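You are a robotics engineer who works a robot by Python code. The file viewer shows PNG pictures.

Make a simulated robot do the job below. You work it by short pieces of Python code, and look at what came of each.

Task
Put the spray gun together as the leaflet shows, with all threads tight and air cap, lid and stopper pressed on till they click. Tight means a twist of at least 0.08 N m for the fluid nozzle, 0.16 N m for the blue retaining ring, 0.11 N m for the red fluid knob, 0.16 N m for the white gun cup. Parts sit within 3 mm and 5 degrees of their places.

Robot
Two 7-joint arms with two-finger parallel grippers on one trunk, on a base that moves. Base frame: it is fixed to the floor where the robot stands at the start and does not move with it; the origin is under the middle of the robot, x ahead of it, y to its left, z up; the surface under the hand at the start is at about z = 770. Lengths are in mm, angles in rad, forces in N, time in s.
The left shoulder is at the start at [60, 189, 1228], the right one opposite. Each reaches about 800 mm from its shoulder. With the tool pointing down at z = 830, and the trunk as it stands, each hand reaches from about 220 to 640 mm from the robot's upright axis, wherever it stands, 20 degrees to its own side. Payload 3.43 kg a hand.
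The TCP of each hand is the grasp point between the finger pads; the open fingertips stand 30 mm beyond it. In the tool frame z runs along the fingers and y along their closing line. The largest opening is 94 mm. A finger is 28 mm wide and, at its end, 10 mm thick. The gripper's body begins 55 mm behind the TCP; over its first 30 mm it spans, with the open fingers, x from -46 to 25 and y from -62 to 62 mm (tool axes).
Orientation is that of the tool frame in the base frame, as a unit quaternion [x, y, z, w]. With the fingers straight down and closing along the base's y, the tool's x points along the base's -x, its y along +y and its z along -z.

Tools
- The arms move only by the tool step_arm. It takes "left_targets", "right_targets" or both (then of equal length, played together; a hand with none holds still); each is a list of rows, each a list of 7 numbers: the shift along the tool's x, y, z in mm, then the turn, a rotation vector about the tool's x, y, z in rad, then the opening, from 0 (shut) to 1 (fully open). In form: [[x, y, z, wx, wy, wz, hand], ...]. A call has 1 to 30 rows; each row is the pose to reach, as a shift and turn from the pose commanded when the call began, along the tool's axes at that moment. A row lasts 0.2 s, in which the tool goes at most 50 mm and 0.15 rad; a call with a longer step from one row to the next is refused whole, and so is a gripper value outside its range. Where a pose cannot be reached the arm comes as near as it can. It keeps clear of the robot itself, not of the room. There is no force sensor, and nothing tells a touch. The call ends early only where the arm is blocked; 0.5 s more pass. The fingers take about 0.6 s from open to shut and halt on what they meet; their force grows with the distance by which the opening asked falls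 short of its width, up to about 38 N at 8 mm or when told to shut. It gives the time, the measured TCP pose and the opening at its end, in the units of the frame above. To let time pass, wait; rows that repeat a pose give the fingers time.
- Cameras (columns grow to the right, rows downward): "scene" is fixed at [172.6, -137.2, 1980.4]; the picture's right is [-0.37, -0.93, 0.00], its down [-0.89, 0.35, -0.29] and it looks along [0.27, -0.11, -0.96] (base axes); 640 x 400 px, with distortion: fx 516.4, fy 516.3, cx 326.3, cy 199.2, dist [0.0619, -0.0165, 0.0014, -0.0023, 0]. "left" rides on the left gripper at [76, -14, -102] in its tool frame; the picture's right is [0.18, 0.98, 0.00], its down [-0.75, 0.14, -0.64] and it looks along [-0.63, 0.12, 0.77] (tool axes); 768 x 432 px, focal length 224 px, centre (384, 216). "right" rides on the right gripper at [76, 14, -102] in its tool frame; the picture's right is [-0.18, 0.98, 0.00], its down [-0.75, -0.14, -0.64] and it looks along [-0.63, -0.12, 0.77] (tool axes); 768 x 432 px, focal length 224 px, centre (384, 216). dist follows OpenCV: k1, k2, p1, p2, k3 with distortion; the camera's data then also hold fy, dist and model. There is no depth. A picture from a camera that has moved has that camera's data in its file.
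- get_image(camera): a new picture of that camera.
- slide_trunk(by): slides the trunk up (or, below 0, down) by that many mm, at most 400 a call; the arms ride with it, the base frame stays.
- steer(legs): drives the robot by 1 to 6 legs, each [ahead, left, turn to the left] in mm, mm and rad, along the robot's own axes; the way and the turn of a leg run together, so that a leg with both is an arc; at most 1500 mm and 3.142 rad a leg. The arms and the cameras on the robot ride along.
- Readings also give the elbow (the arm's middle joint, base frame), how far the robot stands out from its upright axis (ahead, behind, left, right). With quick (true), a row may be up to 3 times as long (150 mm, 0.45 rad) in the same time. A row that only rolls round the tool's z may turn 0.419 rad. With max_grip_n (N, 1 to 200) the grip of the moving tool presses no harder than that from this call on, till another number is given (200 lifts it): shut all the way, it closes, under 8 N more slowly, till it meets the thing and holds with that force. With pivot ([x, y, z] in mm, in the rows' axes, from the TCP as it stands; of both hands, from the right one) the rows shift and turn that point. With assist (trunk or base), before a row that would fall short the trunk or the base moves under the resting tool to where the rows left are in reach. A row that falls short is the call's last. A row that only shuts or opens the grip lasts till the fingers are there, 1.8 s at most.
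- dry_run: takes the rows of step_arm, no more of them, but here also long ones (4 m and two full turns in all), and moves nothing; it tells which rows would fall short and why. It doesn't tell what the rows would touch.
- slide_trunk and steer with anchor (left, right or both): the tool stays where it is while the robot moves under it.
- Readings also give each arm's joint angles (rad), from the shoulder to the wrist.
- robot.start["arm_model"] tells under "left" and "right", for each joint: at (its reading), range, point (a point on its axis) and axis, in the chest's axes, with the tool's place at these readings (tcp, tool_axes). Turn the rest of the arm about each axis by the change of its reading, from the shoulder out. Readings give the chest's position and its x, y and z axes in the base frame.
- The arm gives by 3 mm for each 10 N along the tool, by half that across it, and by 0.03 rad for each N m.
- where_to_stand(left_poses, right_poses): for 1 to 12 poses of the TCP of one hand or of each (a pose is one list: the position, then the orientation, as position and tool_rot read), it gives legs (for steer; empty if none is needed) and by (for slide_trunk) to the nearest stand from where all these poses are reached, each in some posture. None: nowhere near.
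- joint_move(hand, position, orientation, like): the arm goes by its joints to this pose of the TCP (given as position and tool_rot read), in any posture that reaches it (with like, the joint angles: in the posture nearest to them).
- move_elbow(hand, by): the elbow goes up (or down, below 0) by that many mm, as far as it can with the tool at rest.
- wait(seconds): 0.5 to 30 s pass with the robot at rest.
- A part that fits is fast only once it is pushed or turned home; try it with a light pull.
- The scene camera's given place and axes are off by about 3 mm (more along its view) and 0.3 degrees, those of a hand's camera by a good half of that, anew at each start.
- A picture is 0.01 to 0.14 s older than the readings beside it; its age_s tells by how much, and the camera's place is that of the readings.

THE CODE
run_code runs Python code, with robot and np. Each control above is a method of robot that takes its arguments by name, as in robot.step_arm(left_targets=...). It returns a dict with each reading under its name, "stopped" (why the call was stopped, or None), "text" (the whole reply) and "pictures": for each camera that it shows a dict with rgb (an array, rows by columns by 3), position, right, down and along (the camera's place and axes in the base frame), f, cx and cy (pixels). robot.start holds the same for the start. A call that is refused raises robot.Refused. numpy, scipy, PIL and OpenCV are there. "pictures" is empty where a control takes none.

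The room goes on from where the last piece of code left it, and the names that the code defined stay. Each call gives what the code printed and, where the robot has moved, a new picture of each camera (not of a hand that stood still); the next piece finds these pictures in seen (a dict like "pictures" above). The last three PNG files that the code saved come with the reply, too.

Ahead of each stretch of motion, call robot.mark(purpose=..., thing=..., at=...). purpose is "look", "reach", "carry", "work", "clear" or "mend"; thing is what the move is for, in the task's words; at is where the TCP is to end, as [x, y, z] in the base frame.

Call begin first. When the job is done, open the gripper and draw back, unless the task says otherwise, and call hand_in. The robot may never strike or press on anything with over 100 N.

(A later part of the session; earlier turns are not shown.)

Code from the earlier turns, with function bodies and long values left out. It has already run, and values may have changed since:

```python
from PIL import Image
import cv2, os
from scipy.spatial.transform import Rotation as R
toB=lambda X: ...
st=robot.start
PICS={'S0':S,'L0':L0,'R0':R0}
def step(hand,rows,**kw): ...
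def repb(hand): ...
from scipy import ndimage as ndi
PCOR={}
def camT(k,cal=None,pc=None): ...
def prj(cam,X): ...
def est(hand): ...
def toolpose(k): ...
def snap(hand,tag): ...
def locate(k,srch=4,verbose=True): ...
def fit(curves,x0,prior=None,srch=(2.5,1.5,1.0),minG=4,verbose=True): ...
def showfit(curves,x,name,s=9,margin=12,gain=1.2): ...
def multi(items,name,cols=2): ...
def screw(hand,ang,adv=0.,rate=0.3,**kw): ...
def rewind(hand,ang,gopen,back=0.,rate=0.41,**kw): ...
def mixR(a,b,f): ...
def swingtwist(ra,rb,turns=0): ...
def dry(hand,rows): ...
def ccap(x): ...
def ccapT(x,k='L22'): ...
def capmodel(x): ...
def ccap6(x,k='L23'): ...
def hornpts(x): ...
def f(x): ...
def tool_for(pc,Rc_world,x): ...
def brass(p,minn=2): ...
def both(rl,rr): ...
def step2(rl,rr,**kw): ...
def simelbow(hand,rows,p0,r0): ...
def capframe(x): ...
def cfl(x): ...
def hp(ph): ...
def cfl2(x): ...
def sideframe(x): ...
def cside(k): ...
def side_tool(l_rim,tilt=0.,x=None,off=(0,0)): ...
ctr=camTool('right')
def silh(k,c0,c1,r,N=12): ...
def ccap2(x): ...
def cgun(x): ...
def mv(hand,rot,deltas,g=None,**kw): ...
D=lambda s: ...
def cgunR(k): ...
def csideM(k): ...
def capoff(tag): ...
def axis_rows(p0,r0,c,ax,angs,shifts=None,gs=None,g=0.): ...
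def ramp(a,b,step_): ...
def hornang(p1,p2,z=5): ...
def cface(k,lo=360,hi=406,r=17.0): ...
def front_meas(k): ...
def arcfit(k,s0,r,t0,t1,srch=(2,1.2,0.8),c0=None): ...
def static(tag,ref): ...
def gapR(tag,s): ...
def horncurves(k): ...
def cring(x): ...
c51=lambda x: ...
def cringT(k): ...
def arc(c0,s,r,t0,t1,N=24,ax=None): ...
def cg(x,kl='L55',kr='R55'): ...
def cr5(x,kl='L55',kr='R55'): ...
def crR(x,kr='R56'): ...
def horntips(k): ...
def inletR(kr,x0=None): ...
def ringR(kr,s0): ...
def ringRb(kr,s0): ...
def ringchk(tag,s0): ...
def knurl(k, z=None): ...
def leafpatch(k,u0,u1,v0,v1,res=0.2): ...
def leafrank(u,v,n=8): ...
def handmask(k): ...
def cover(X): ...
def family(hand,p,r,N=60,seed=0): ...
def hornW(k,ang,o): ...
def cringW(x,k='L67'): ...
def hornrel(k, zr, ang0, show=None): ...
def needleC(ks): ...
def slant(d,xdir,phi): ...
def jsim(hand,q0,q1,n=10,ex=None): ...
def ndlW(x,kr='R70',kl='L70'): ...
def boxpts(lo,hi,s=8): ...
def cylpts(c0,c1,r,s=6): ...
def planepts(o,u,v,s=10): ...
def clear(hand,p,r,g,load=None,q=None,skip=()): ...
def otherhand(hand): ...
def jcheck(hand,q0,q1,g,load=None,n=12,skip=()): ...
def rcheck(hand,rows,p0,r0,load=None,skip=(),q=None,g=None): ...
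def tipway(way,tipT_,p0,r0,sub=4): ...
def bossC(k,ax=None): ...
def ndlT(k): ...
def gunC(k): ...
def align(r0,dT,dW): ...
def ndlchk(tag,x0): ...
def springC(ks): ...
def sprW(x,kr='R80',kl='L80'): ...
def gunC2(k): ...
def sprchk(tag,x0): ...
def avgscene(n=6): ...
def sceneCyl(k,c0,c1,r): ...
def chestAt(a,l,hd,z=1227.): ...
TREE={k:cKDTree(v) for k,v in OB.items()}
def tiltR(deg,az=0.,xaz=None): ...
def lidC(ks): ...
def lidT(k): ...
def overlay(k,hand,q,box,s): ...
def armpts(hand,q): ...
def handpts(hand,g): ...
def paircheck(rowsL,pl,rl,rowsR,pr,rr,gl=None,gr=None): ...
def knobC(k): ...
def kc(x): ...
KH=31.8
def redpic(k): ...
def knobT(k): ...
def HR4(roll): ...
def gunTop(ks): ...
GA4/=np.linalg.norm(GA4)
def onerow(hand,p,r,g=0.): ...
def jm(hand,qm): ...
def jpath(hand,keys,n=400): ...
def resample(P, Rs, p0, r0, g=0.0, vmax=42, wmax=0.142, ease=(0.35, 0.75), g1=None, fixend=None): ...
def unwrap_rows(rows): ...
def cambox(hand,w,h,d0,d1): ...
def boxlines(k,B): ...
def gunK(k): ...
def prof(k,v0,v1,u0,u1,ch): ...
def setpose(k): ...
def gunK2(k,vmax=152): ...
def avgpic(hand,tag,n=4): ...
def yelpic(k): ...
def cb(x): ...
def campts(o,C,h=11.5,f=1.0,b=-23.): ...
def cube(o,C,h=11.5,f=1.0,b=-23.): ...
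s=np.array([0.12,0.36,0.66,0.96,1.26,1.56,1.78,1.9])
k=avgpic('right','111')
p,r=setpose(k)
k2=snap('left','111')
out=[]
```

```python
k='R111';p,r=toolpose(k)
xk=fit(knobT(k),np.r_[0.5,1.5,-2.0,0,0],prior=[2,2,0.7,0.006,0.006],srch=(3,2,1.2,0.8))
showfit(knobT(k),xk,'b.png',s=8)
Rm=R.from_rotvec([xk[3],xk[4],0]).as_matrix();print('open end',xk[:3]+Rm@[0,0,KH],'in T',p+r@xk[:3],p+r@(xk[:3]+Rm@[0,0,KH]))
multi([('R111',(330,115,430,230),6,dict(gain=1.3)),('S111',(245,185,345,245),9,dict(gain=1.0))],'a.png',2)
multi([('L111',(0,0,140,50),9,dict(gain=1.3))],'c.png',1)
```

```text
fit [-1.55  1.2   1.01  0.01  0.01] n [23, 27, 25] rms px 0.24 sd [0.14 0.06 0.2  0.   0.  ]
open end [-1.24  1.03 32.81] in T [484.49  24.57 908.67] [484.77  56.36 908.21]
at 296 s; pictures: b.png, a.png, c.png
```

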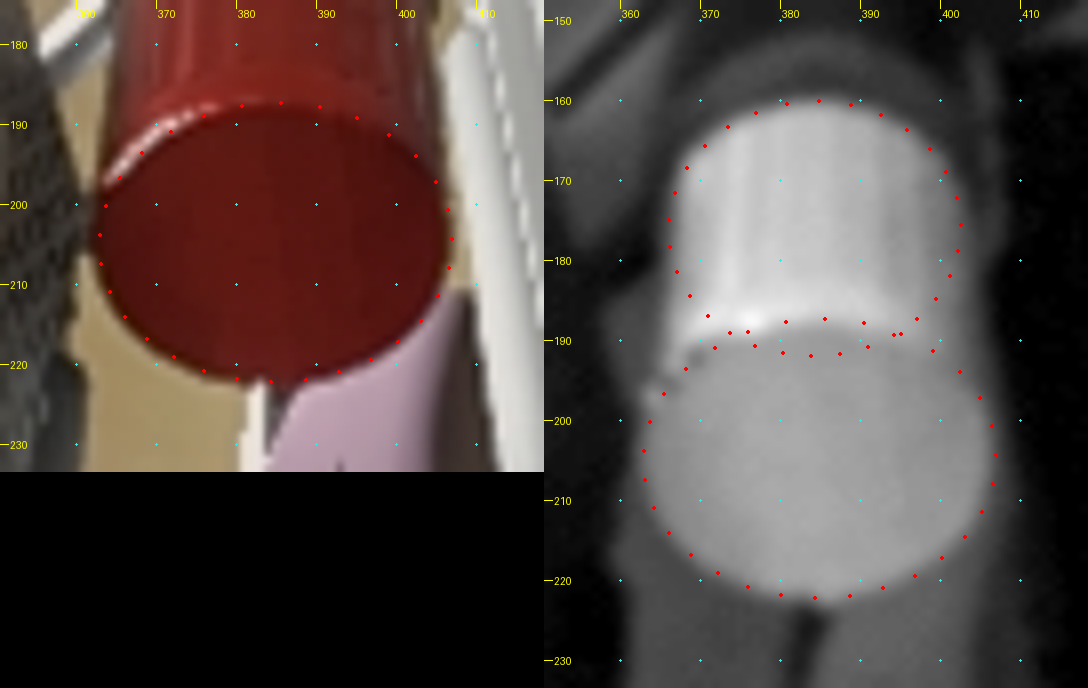

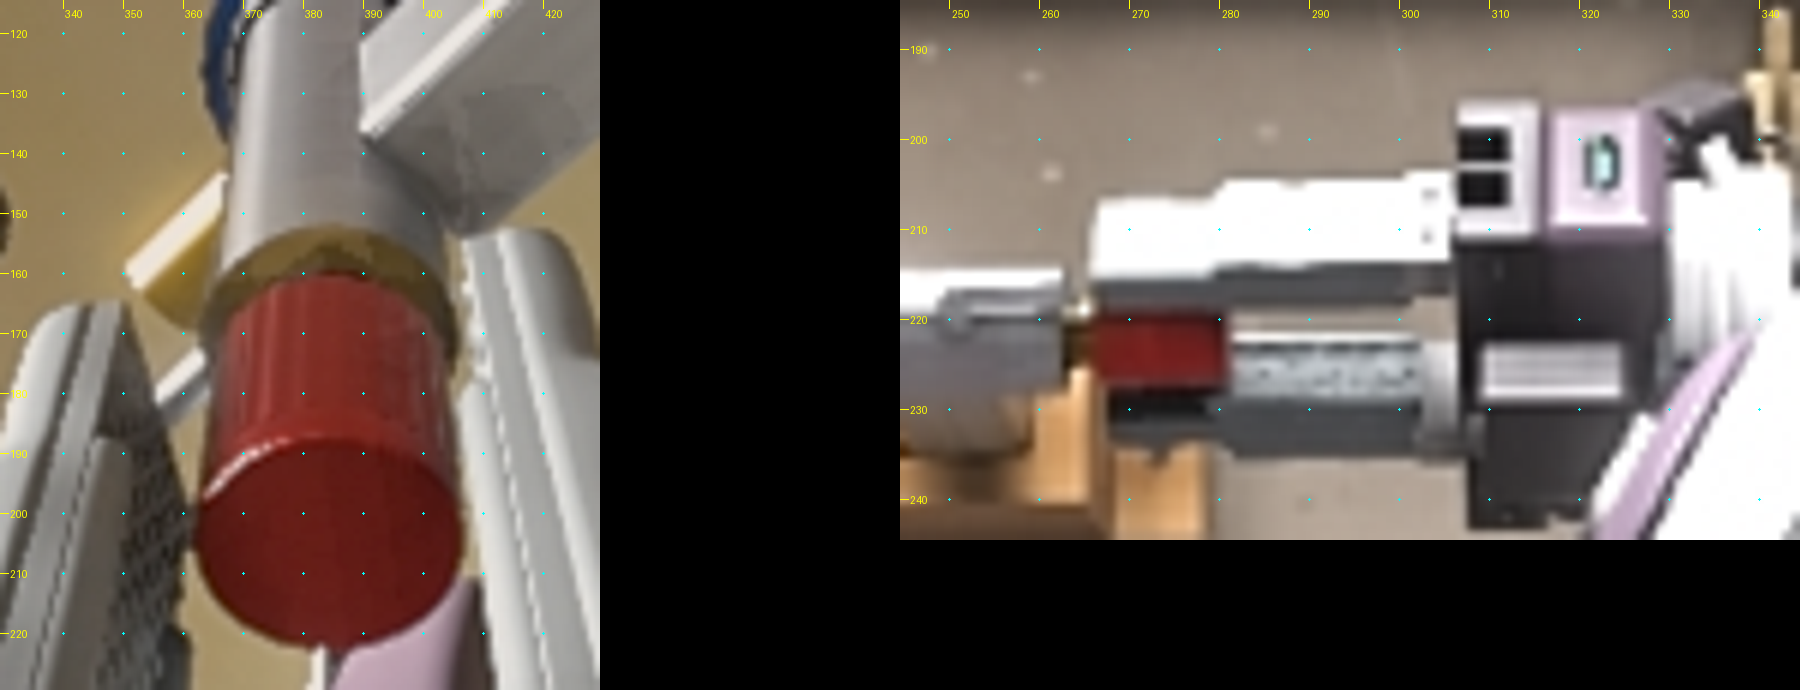

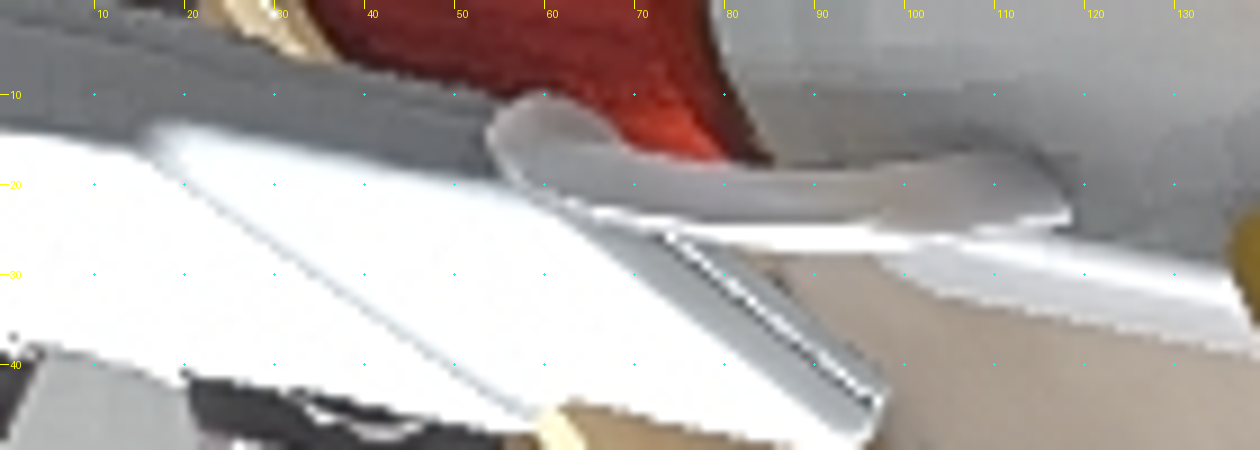

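```python
step('right',[[-0.6,1.1,0.3,0,0,0,0.30],[-0.6,1.1,0.3,0,0,0,0.0]])
repb('right')
s=np.r_[0.12,np.arange(0.36,3.75,0.28),3.82,3.9]
step('right',[[0,0,0.6*float(a)/3.9,0,0,float(a),0] for a in s])
repb('right')
k=avgpic('right','112');p,r=setpose(k);PICS['S112']=avgscene(6)
multi([('R112',(330,115,430,230),6,dict(gain=1.3)),('S112',(245,175,360,245),8,dict(gain=1.0))],'a.png',2)
```

```text
right T [484.24  23.68 908.29] rd [485.72  24.49 908.3 ] z [-0.0013, 0.9999, -0.0126] x [0.836, -0.0058, -0.5487] w 24.7 q [0.454, 1.398, 0.396, 1.421, -2.026, -1.525, -1.054] t 297.2
right T [485.16  23.59 906.92] rd [482.76  23.57 908.4 ] z [-0.0044, 0.9999, -0.0116] x [-0.2335, 0.0102, 0.9723] w 24.7 q [0.452, 1.51, 0.164, 1.574, -2.026, -1.511, 2.81] t 300.9
at 301 s; pictures: scene, right, a.png
```

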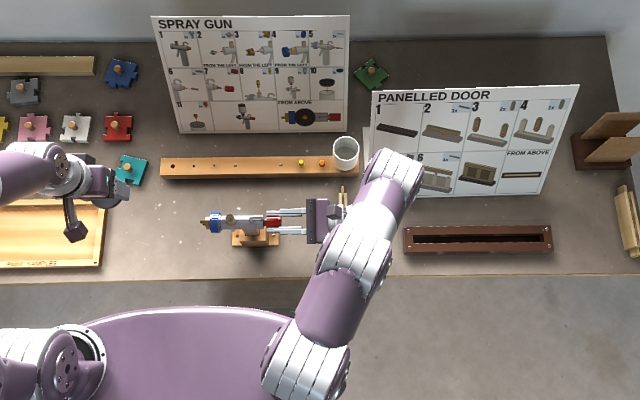

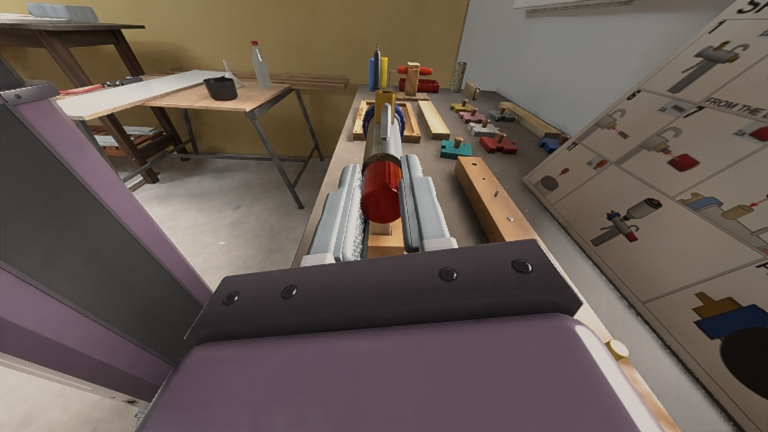

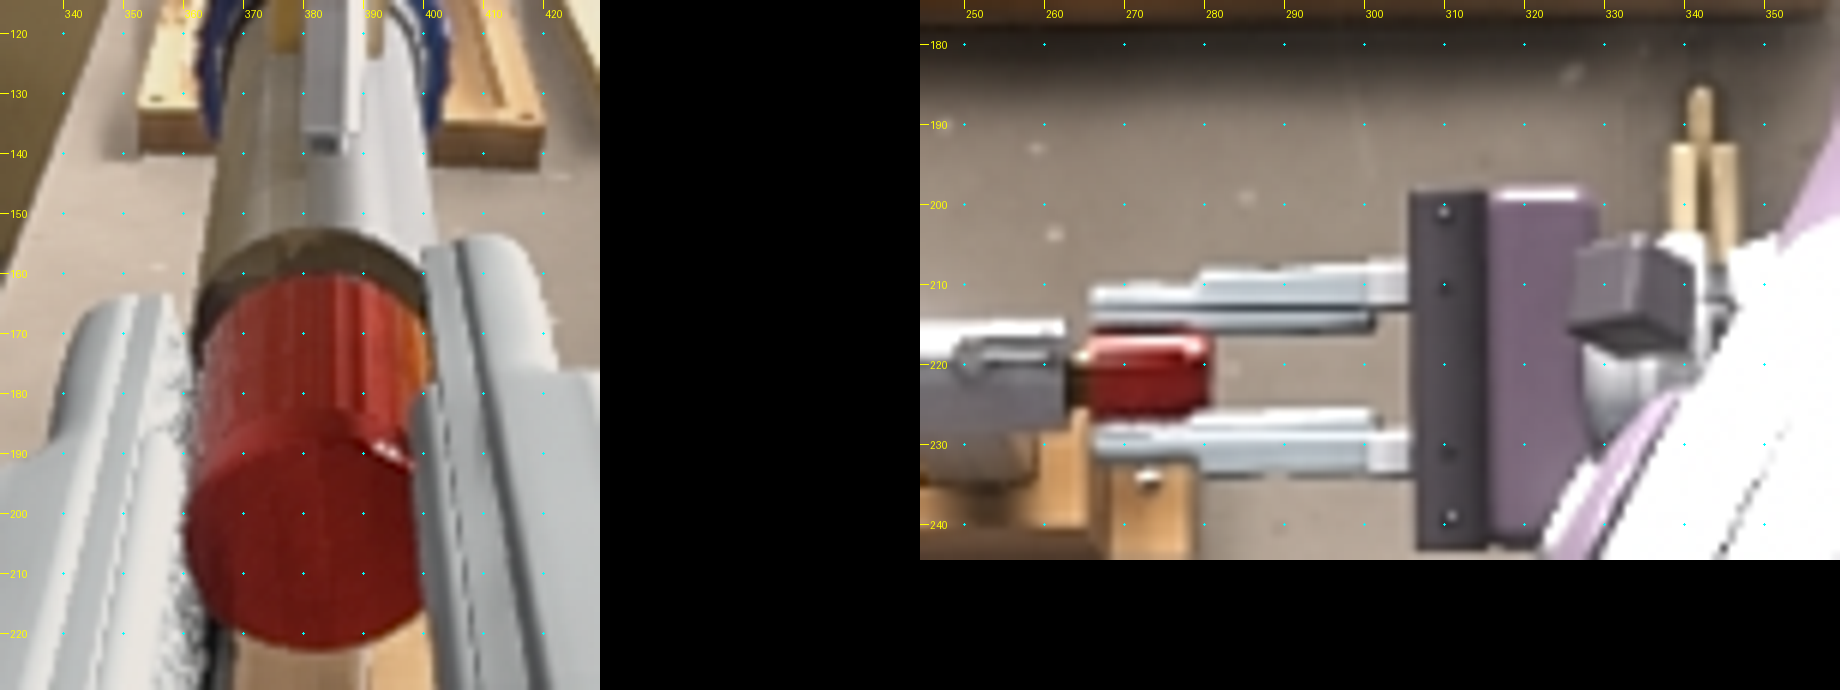

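```python
p,r=est('right');print(clear('right',p,r,0.36,None,np.array(st['right_joint angles']),skip=('boss',)),st['right_elbow'] if 'right_elbow' in st else '')
robot.mark(purpose='work',thing='red fluid knob',at=list(map(float,toB(p))))
rewind('right',5.65,0.35,max_grip_n=15)
repb('right')
k=avgpic('right','113');p,r=setpose(k)
xk=fit(knobT(k),np.r_[-1,0,1.5,0,0],prior=[2,2,0.7,0.006,0.006],srch=(3,2,1.2,0.8))
screw('right',5.65,adv=0.4,rate=0.38)
repb('right')
k=avgpic('right','114');p,r=setpose(k);PICS['S114']=avgscene(6)
multi([('R113',(340,125,425,230),5,dict(gain=1.3)),('R114',(340,125,425,230),5,dict(gain=1.3)),('R112',(340,125,425,230),5,dict(gain=1.3))],'a.png',3)
multi([('S114',(245,175,360,245),10,dict(gain=1.0))],'b.png',1)
```

```text
[(11, 'gun'), (51, 'stile'), (54, 'stand')] [386.5, -339.7, 1183.7]
right T [485.39  25.29 906.97] rd [482.65  23.85 908.  ] z [-0.0018, 0.9999, -0.0123] x [0.3888, 0.012, 0.9213] w 25.3 q [0.45, 1.319, 0.559, 1.306, -2.028, -1.541, -2.779] t 305.9
fit [ 0.32 -0.43 -0.31 -0.01  0.  ] n [20, 25, 25] rms px 0.23 sd [0.15 0.07 0.2  0.   0.  ]
right T [484.1   25.06 907.94] rd [485.85  25.28 907.4 ] z [-0.0066, 0.9999, -0.0102] x [-0.2307, 0.0085, 0.973] w 25.2 q [0.447, 1.506, 0.168, 1.574, -2.023, -1.511, 2.813] t 309.7
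at 310 s; pictures: scene, a.png, b.png
```

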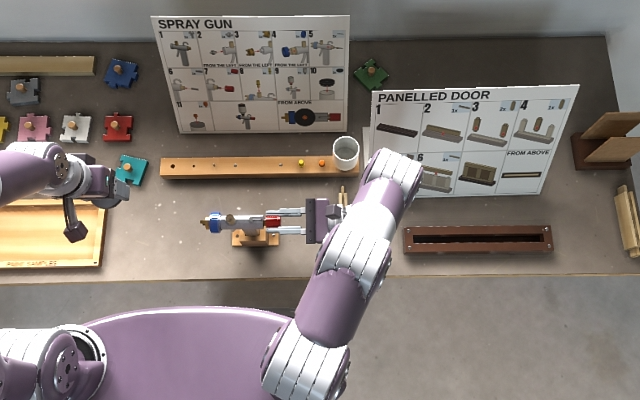

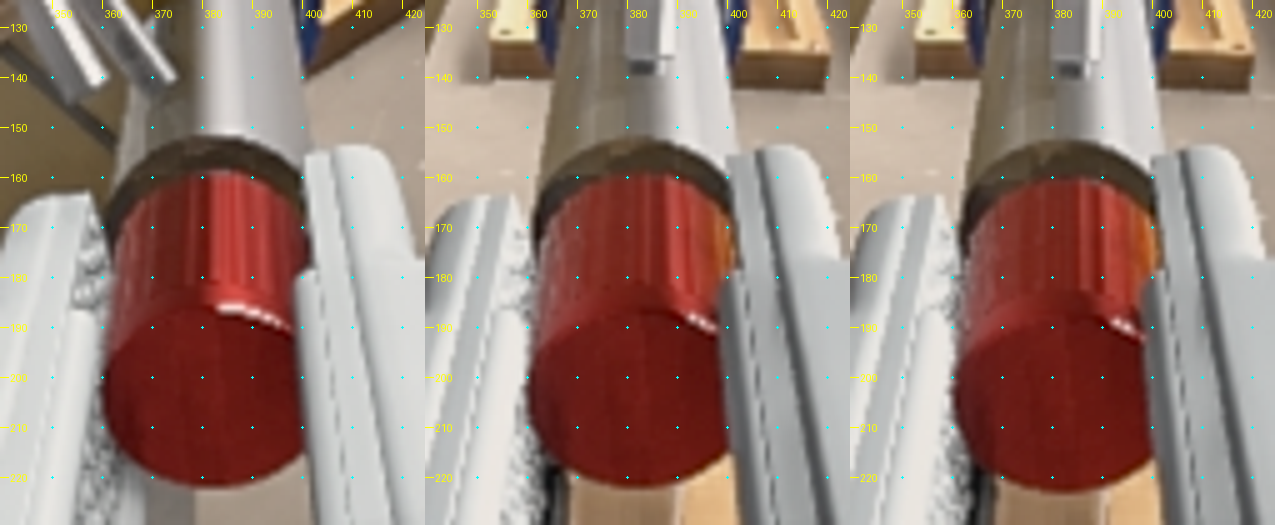

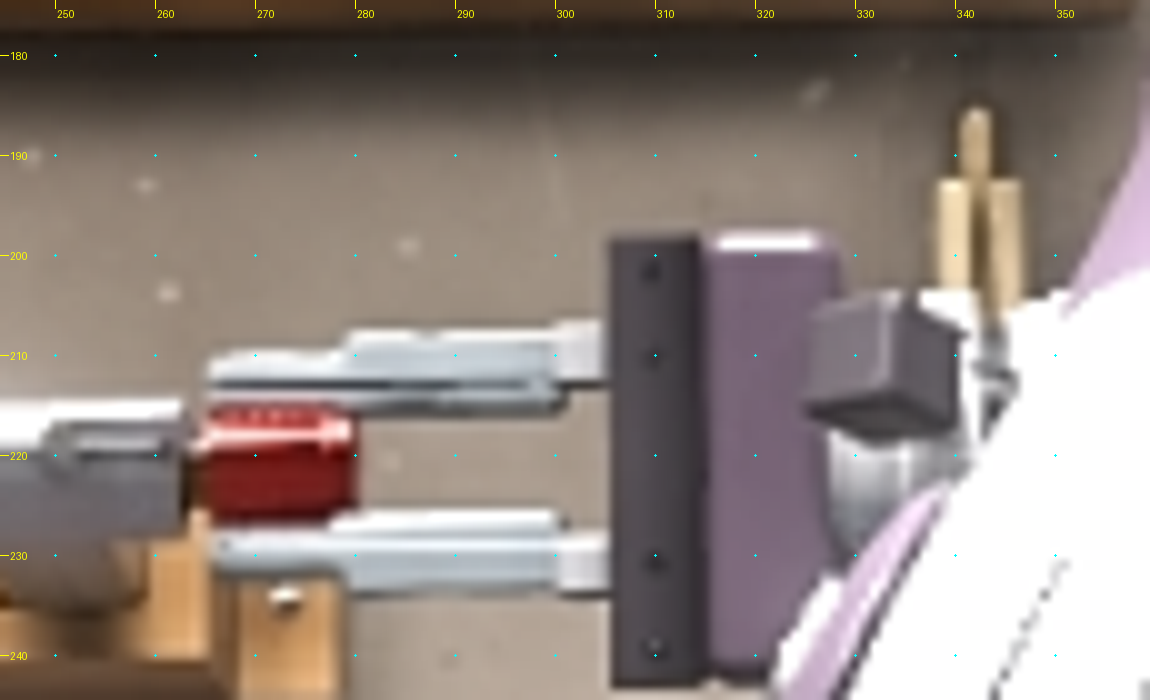

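```python
def rewind2(hand,ang,gopen,back=0.,rate=0.41,**kw):
    rows=[[0,0,0,0,0,0,gopen]]
    if back: rows.append([0,0,-back,0,0,-0.12,gopen])
    n=int(np.ceil(abs(ang)/rate))+1;w=np.ones(n);w[0]=0.8 if back else 0.5;w[-1]=0.5;s=np.cumsum(w)/w.sum()
    rows+=[[0,0,-back,0,0,float(-ang*x),gopen] for x in s]
    rows.append([0,0,-back,0,0,-ang,0.0])
    return step(hand,rows,**kw)
rewind2('right',5.65,0.35,back=0.6)
repb('right')
k=avgpic('right','115');p,r=setpose(k)
screw('right',5.65,adv=0.6,rate=0.38)
repb('right')
k=avgpic('right','116');p,r=setpose(k);PICS['S116']=avgscene(6)
multi([('R115',(340,125,425,230),5,dict(gain=1.3)),('R116',(340,125,425,230),5,dict(gain=1.3)),('R114',(340,125,425,230),5,dict(gain=1.3))],'a.png',3)
multi([('S116',(245,175,360,245),10,dict(gain=1.0))],'b.png',1)
for kk in ('S108','S112','S114','S116'): print(kk,[(u,c[0]-c[1]) for u,c in prof(kk,222,223,262,267,0)],[(u,c[0]-c[1]) for u,c in prof(kk,222,223,277,283,0)])
```

```text
right T [483.85  24.97 907.65] rd [483.17  25.01 907.3 ] z [-0.002, 0.9999, -0.0106] x [0.3867, 0.0106, 0.9221] w 25.3 q [0.452, 1.225, 0.777, 1.126, -2.028, -1.566, -2.731] t 314.9
right T [485.14  24.97 907.78] rd [485.76  26.64 907.7 ] z [-0.006, 0.9999, -0.0088] x [-0.2287, 0.0072, 0.9735] w 25.3 q [0.449, 1.47, 0.251, 1.518, -2.025, -1.518, 2.824] t 318.7
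S108 [(262, 18), (263, 27), (264, 38), (265, 52), (266, 66), (267, 80)] [(277, 66), (278, 66), (279, 62), (280, 49), (281, 25), (282, 6), (283, -2)]
S112 [(262, 6), (263, 9), (264, 18), (265, 34), (266, 56), (267, 75)] [(277, 85), (278, 82), (279, 73), (280, 57), (281, 35), (282, 21), (283, 16)]
S114 [(262, 9), (263, 16), (264, 30), (265, 50), (266, 71), (267, 82)] [(277, 82), (278, 78), (279, 66), (280, 46), (281, 27), (282, 18), (283, 14)]
S116 [(262, 6), (263, 12), (264, 28), (265, 48), (266, 68), (267, 76)] [(277, 84), (278, 81), (279, 64), (280, 40), (281, 24), (282, 18), (283, 16)]
at 319 s; pictures: scene, a.png, b.png
```

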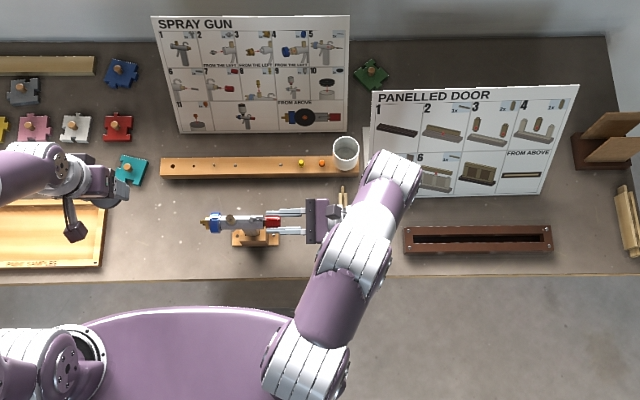

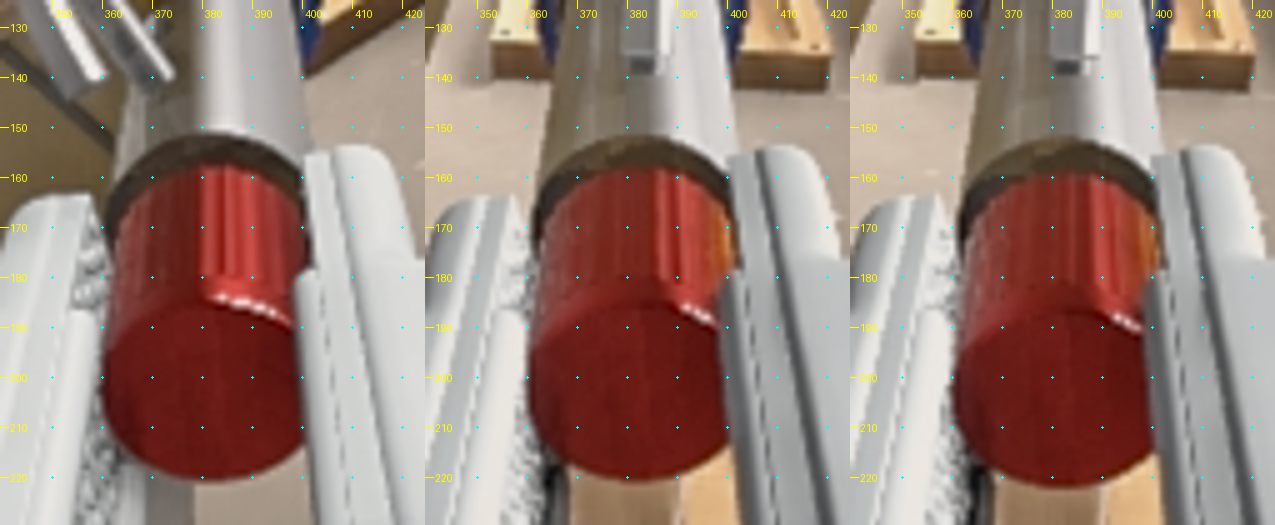

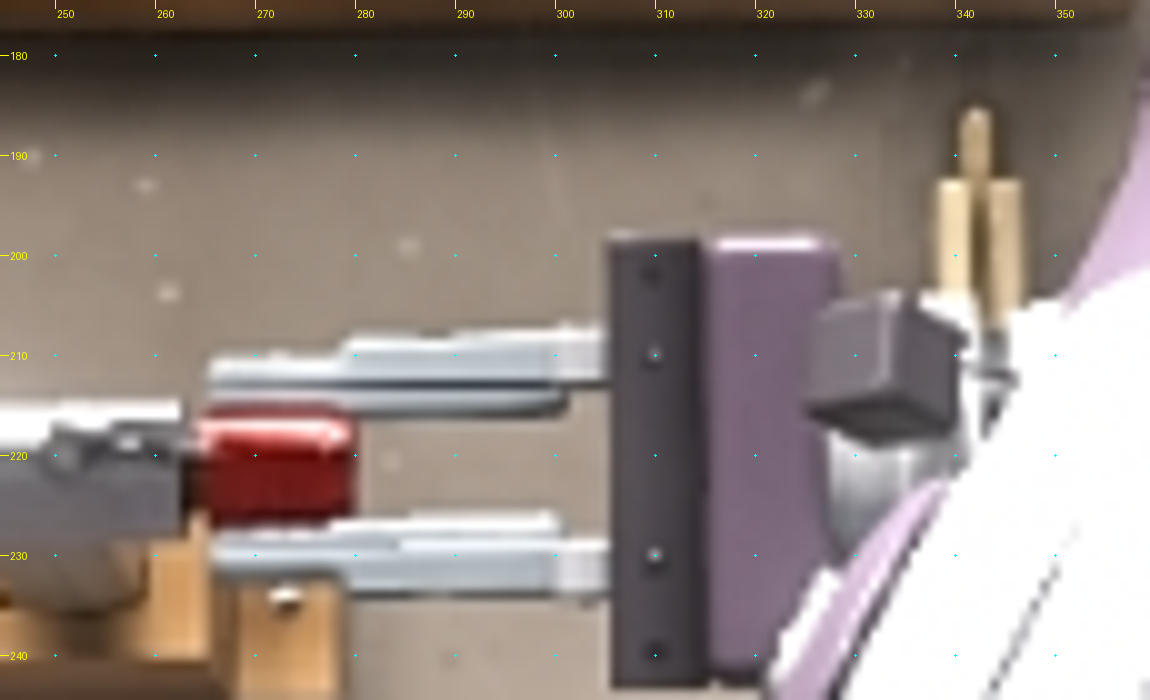

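```python
rewind2('right',3.3,0.35,back=0.0)
repb('right')
screw('right',2.9,adv=0.3,rate=0.3)
repb('right')
k=avgpic('right','117');setpose(k);avgpic('left','117');PICS['S117']=avgscene(4)
step('right',[[0,0,0,0,0,0.13,0]])
repb('right')
k=avgpic('right','118');setpose(k);avgpic('left','118');PICS['S118']=avgscene(4)
step('right',[[0,0,0,0,0,0.12,0],[0,0,0,0,0,0.23,0]])
repb('right')
k=avgpic('right','119');setpose(k);avgpic('left','119');PICS['S119']=avgscene(4)
multi([('R%d'%i,(352,140,412,230),9,dict(gain=1.5,grid=False)) for i in (117,118,119)],'a.png',3)
multi([('L%d'%i,(20,0,130,35),14,dict(gain=1.3)) for i in (117,118,119)],'b.png',1)
```

```text
right T [484.22  24.81 907.68] rd [485.38  25.11 907.3 ] z [-0.004, 0.9999, -0.015] x [0.3822, -0.0124, -0.924] w 24.9 q [0.452, 1.33, 0.518, 1.344, -2.028, -1.534, -0.44] t 322.3
right T [484.72  24.07 908.66] rd [484.96  24.52 908.  ] z [-0.0051, 0.9999, -0.0104] x [-0.5922, 0.0054, 0.8058] w 25.1 q [0.452, 1.447, 0.278, 1.51, -2.028, -1.518, 2.426] t 325.0
right T [485.74  23.45 908.53] rd [485.44  24.38 910.1 ] z [-0.0049, 1.0, -0.007] x [-0.4902, 0.0037, 0.8716] w 25.3 q [0.45, 1.45, 0.269, 1.513, -2.026, -1.522, 2.546] t 325.5
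right T [484.14  24.64 907.4 ] rd [485.22  25.26 907.9 ] z [-0.0084, 0.9999, -0.0088] x [-0.2696, 0.0063, 0.9629] w 24.9 q [0.45, 1.461, 0.253, 1.524, -2.028, -1.518, 2.784] t 326.2
at 326 s; pictures: scene, a.png, b.png
```

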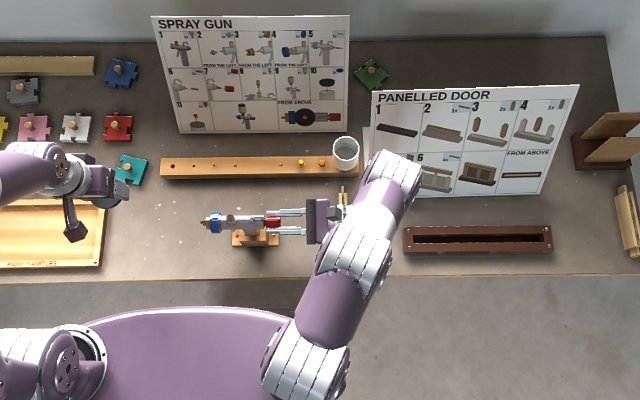

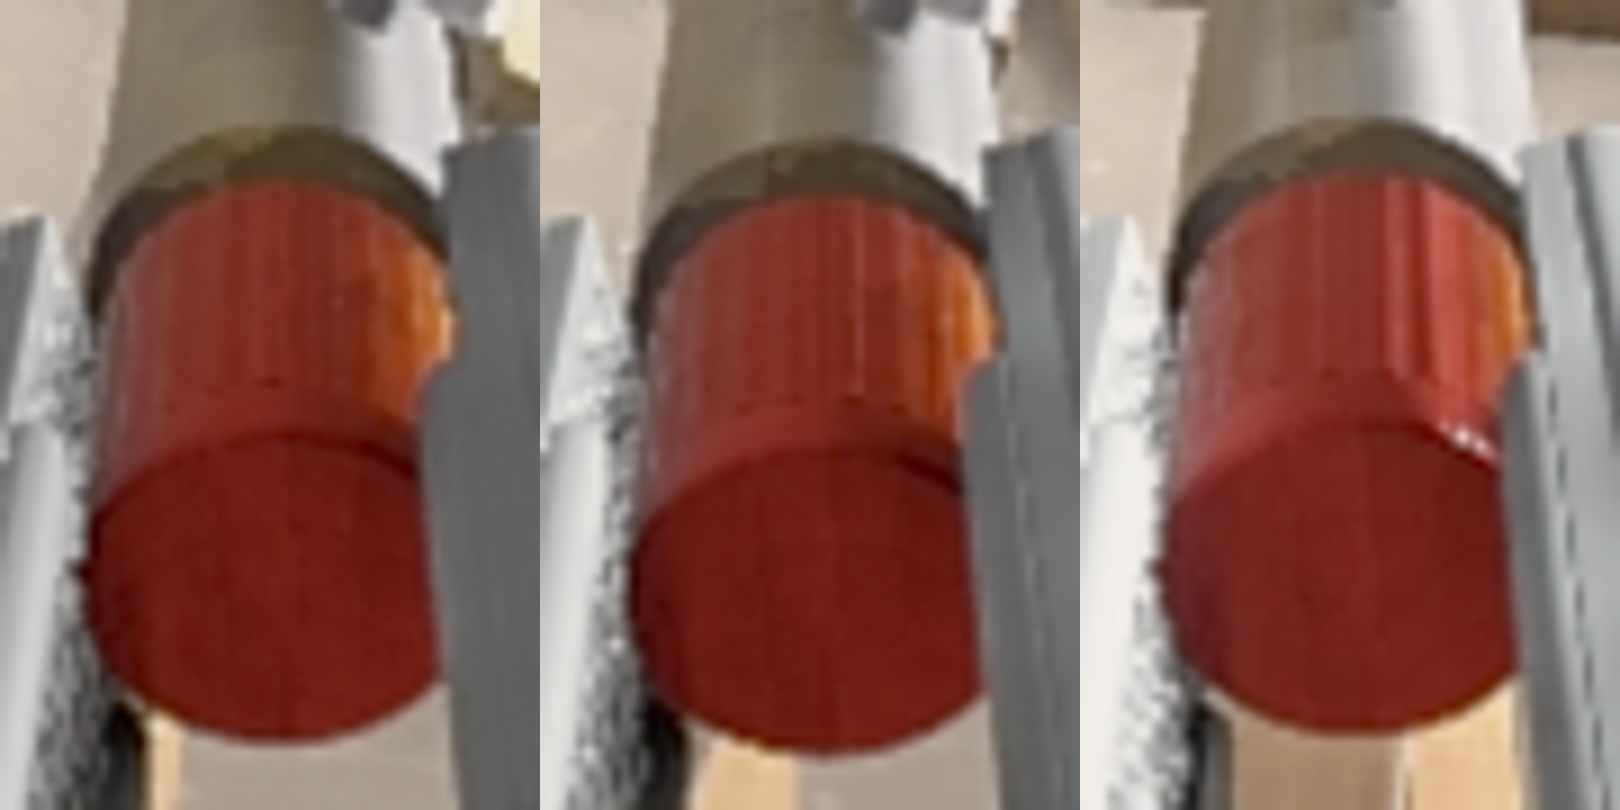

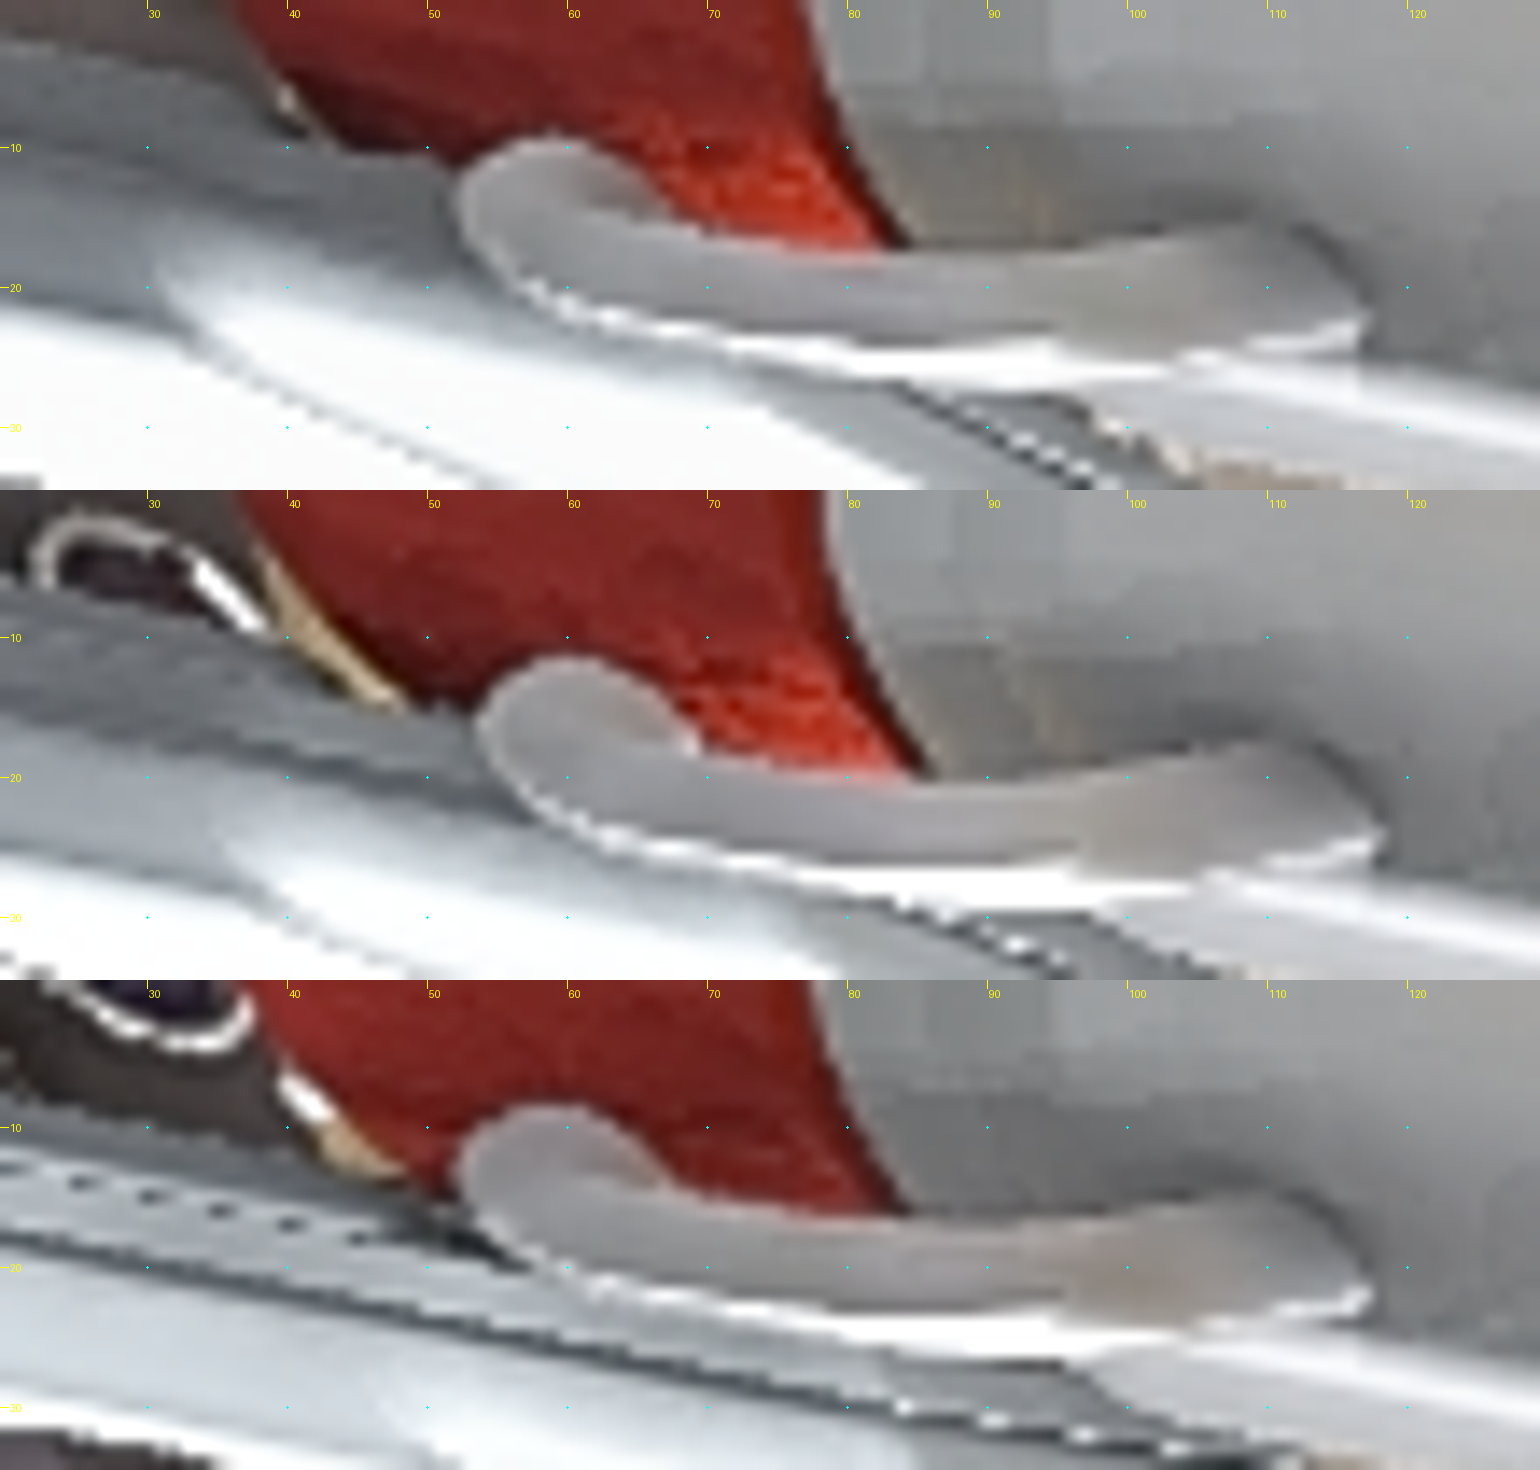

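```python
th=np.radians(np.arange(-60,60.1,0.25));ss=np.arange(-2,31,0.25)
ims=[];prs={}
for k in ('R115','R116','R117','R118','R119'):
    xk=fit(knobT(k),np.r_[0,0,0.5,0,0],prior=[2,2,0.7,0.004,0.004],srch=(3,2,1.2,0.8),verbose=False)
    Rm=R.from_rotvec([xk[3],xk[4],0]).as_matrix()
    T_,S_=np.meshgrid(th+0.18,ss[::-1])
    X=np.stack([12.5*np.cos(T_),12.5*np.sin(T_),S_],-1)@Rm.T+xk[:3]
    uv=prj(ctr,X.reshape(-1,3)).reshape(*T_.shape,2).astype(np.float32)
    im=cv2.remap(PICS[k]['rgb'].astype(np.float32),uv[...,0],uv[...,1],cv2.INTER_CUBIC).sum(2)
    hp=im/ndi.gaussian_filter1d(im,40,axis=1)-1
    ims.append(np.clip(128+hp*700,0,255));ims.append(np.zeros((6,len(th))))
    prs[k]=hp[(ss[::-1]>8)&(ss[::-1]<28)].mean(0)
    print(k,xk,PICS[k]['st']['right_joint angles'][6])
Image.fromarray(np.vstack(ims).astype(np.uint8)).resize((len(th)*3,sum(i.shape[0] for i in ims)*2),Image.BICUBIC).save('a.png')
m=(th>np.radians(-45))&(th<np.radians(40))
for k,v in prs.items():
    F=[(abs((v[m]*np.hanning(m.sum())*np.exp(-1j*n*th[m])).sum()),n) for n in range(10,45)]
    print(k,[(round(a,1),n) for a,n in sorted(F)[::-1][:5]])
```

```text
R115 [ 1.06 -0.46  0.06 -0.01  0.  ] -2.731
R116 [ 0.88 -0.33  0.42 -0.01 -0.  ] 2.824
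R117 [-0.51 -0.04  0.42 -0.    0.  ] 2.426
R118 [-1.55  0.18  0.37 -0.    0.  ] 2.546
R119 [-0.07 -0.21  0.97 -0.01  0.  ] 2.784
R115 [(np.float64(13.5), 29), (np.float64(13.4), 30), (np.float64(13.1), 28), (np.float64(12.9), 31), (np.float64(12.8), 17)]
R116 [(np.float64(9.0), 18), (np.float64(9.0), 28), (np.float64(8.9), 27), (np.float64(8.8), 19), (np.float64(8.8), 17)]
R117 [(np.float64(3.1), 19), (np.float64(3.0), 18), (np.float64(2.9), 20), (np.float64(2.8), 17), (np.float64(2.5), 21)]
R118 [(np.float64(4.3), 27), (np.float64(4.2), 28), (np.float64(4.2), 26), (np.float64(4.0), 19), (np.float64(3.8), 18)]
R119 [(np.float64(8.0), 28), (np.float64(7.9), 19), (np.float64(7.9), 29), (np.float64(7.8), 18), (np.float64(7.8), 27)]
at 326 s; pictures: a.png
```

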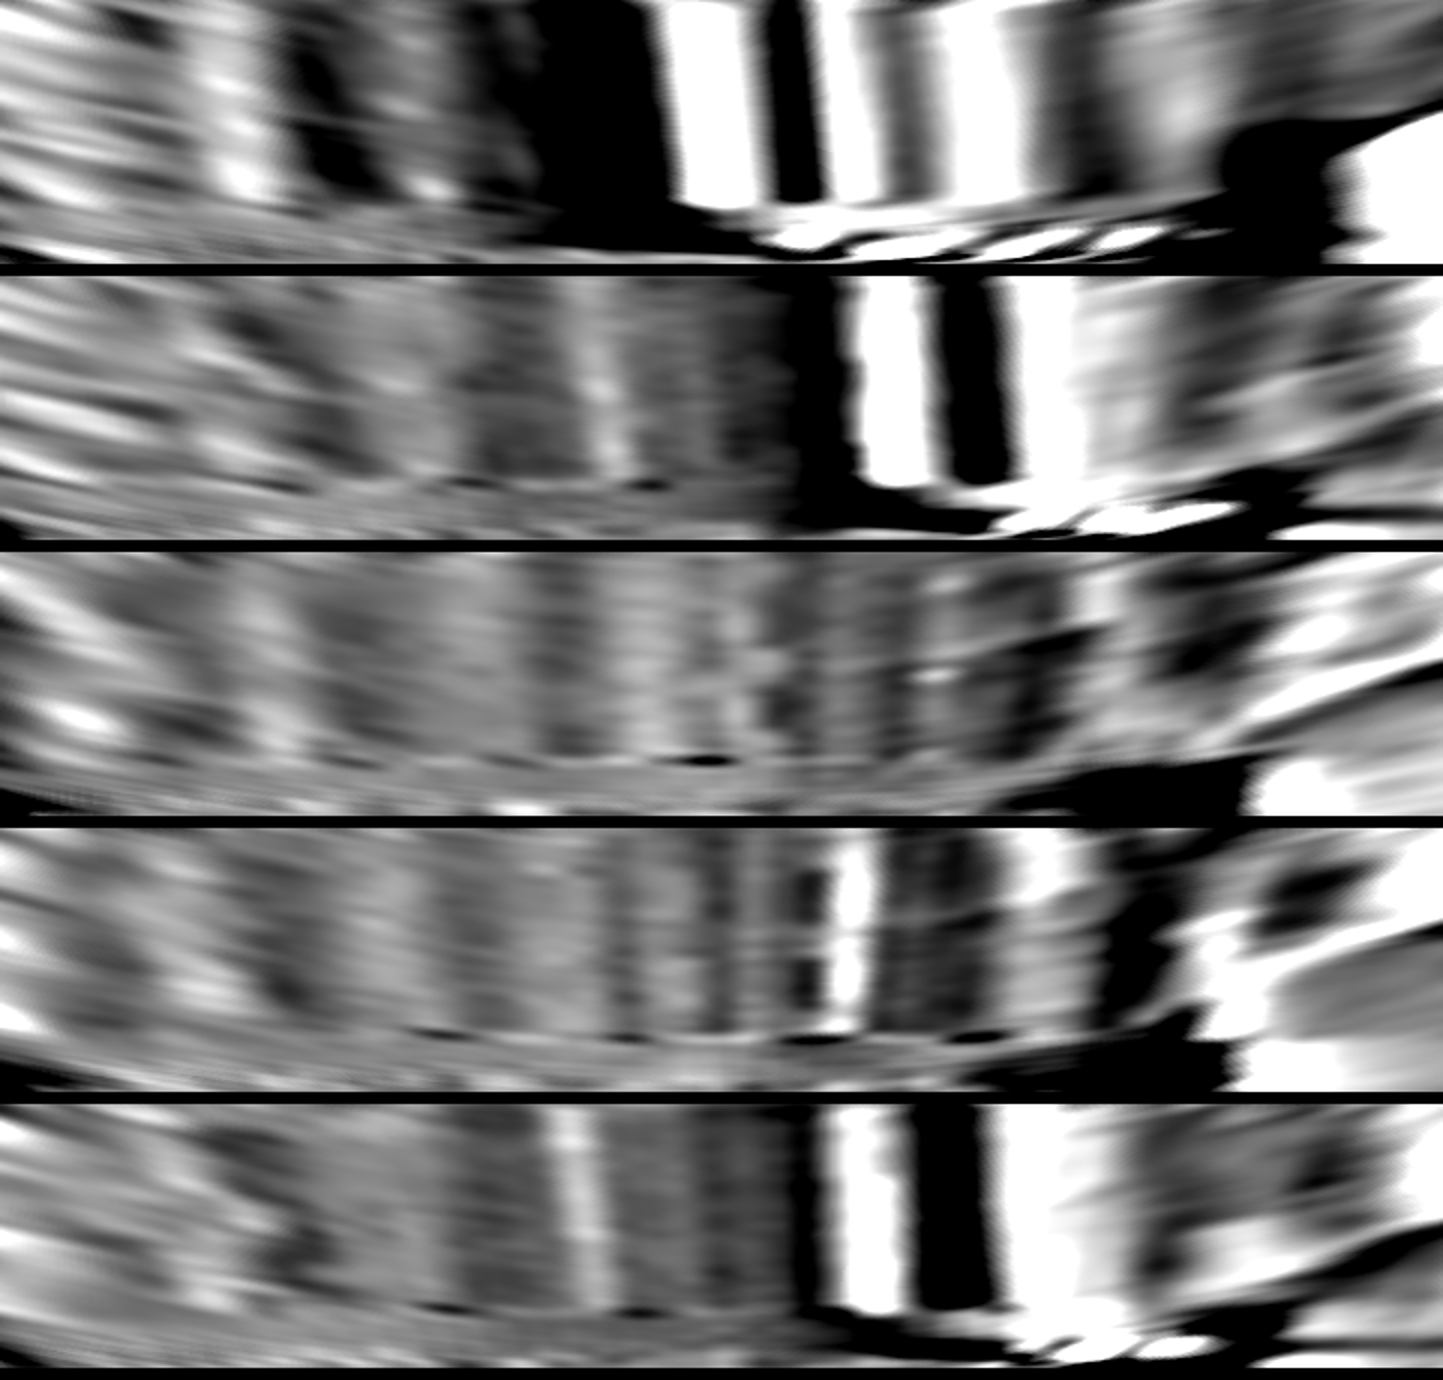

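```python
def bestviews(X,n=10,ex=()):
    out=[]
    for k in PICS:
        if not k[1:].isdigit() or k in ex: continue
        try: o,C,pp=camT(k)
        except Exception: continue
        u,v=prj(k,X)[0];H_,W_=PICS[k]['rgb'].shape[:2]
        if 10<u<W_-10 and 10<v<H_-10 and not (k[0]!='S' and v>235 and 170<u<600):
            d=np.array(X)-o;out.append((round(float((d@C[:,2])/pp['f']),2),k,int(u),int(v),k in PCOR,np.round(d/np.linalg.norm(d),2).tolist()))
    return sorted(out)[:n]
for nm,X in (('filter',[655,-12,818]),('stopper',[656,-62,812]),('cup',[656,-113,860])):
    print(nm);[print('  ',b) for b in bestviews(X,12)]
print(leafrank(300,130))
```

```text
filter
   (0.52, 'R107', 751, 247, True, [0.6, 0.34, -0.72])
   (0.53, 'R106', 747, 246, True, [0.6, 0.35, -0.72])
   (0.54, 'R105', 742, 235, True, [0.61, 0.37, -0.71])
   (0.55, 'R104', 735, 230, True, [0.6, 0.38, -0.7])
   (0.62, 'R103', 693, 210, True, [0.58, 0.45, -0.68])
   (0.71, 'R116', 614, 346, True, [0.69, 0.25, -0.68])
   (0.72, 'R112', 612, 342, True, [0.7, 0.26, -0.67])
   (0.72, 'R114', 613, 345, True, [0.69, 0.25, -0.67])
   (0.73, 'R119', 603, 348, True, [0.7, 0.25, -0.67])
   (1.09, 'L65', 212, 59, False, [0.34, -0.84, -0.42])
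   (1.11, 'L48', 547, 50, False, [0.52, -0.85, -0.05])
   (1.11, 'L63', 214, 61, False, [0.34, -0.84, -0.41])
stopper
   (1.27, 'L48', 528, 41, False, [0.46, -0.88, -0.06])
   (1.28, 'L47', 528, 43, False, [0.47, -0.88, -0.05])
   (1.28, 'L65', 233, 58, False, [0.3, -0.87, -0.38])
   (1.29, 'L49', 525, 45, False, [0.46, -0.89, -0.05])
   (1.29, 'L63', 234, 61, False, [0.3, -0.87, -0.38])
   (1.3, 'L46', 525, 46, False, [0.46, -0.89, -0.05])
   (1.3, 'L50', 524, 47, False, [0.46, -0.89, -0.05])
   (1.3, 'L61', 237, 63, False, [0.3, -0.88, -0.38])
   (1.31, 'L59', 236, 60, False, [0.3, -0.88, -0.38])
   (1.32, 'L95', 573, 22, False, [-0.17, 0.5, -0.85])
   (1.38, 'L23', 518, 40, False, [0.43, -0.9, -0.05])
   (1.44, 'L16', 247, 94, False, [0.32, -0.86, -0.39])
cup
   (1.35, 'L65', 265, 22, False, [0.28, -0.93, -0.24])
   (1.37, 'L63', 266, 25, False, [0.28, -0.93, -0.24])
   (1.38, 'L59', 268, 26, False, [0.28, -0.93, -0.24])
   (1.38, 'L61', 268, 28, False, [0.28, -0.93, -0.24])
   (1.5, 'L16', 270, 56, False, [0.3, -0.92, -0.25])
   (1.51, 'L11', 269, 59, False, [0.3, -0.92, -0.26])
   (1.51, 'L13', 270, 60, False, [0.3, -0.92, -0.26])
   (1.52, 'L103', 80, 127, True, [0.42, -0.73, -0.54])
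   (1.52, 'L104', 80, 127, True, [0.42, -0.73, -0.54])
   (1.52, 'L105', 81, 127, True, [0.42, -0.73, -0.54])
   (1.52, 'L111', 80, 127, True, [0.41, -0.73, -0.54])
   (1.52, 'L117', 79, 125, False, [0.41, -0.73, -0.54])
[(np.float64(1.06), 'R117r'), (np.float64(1.06), 'R117'), (np.float64(0.7), 'R89'), (np.float64(0.68), 'L90'), (np.float64(0.62), 'L48'), (np.float64(0.61), 'L64'), (np.float64(0.61), 'L47'), (np.float64(0.6), 'L62')]
at 326 s; pictures: none, as the robot has not moved
```

```python
def around(k,X,h,s,**kw):
    u,v=prj(k,X)[0];H_,W_=PICS[k]['rgb'].shape[:2]
    u0=int(np.clip(u-h,0,W_-2*h));v0=int(np.clip(v-h,0,H_-2*h));return (k,(u0,v0,u0+2*h,v0+2*h),s,kw)
XF=[655,-12,815]
multi([around('R103',XF,40,7,gain=1.4),around('R104',XF,40,7,gain=1.4),around('R117',XF,40,7,gain=1.4),around('L111',XF,20,14,gain=1.4),around('S119',XF,20,14,gain=1.),around('L48',XF,20,14,gain=1.4)],'a.png',3)
multi([('R117',(440,0,768,432),3,dict(gain=1.5,grid=False)),('R119',(520,0,768,432),3,dict(gain=1.5,grid=False))],'b.png',2)
```

```text
at 326 s; pictures: a.png, b.png
```

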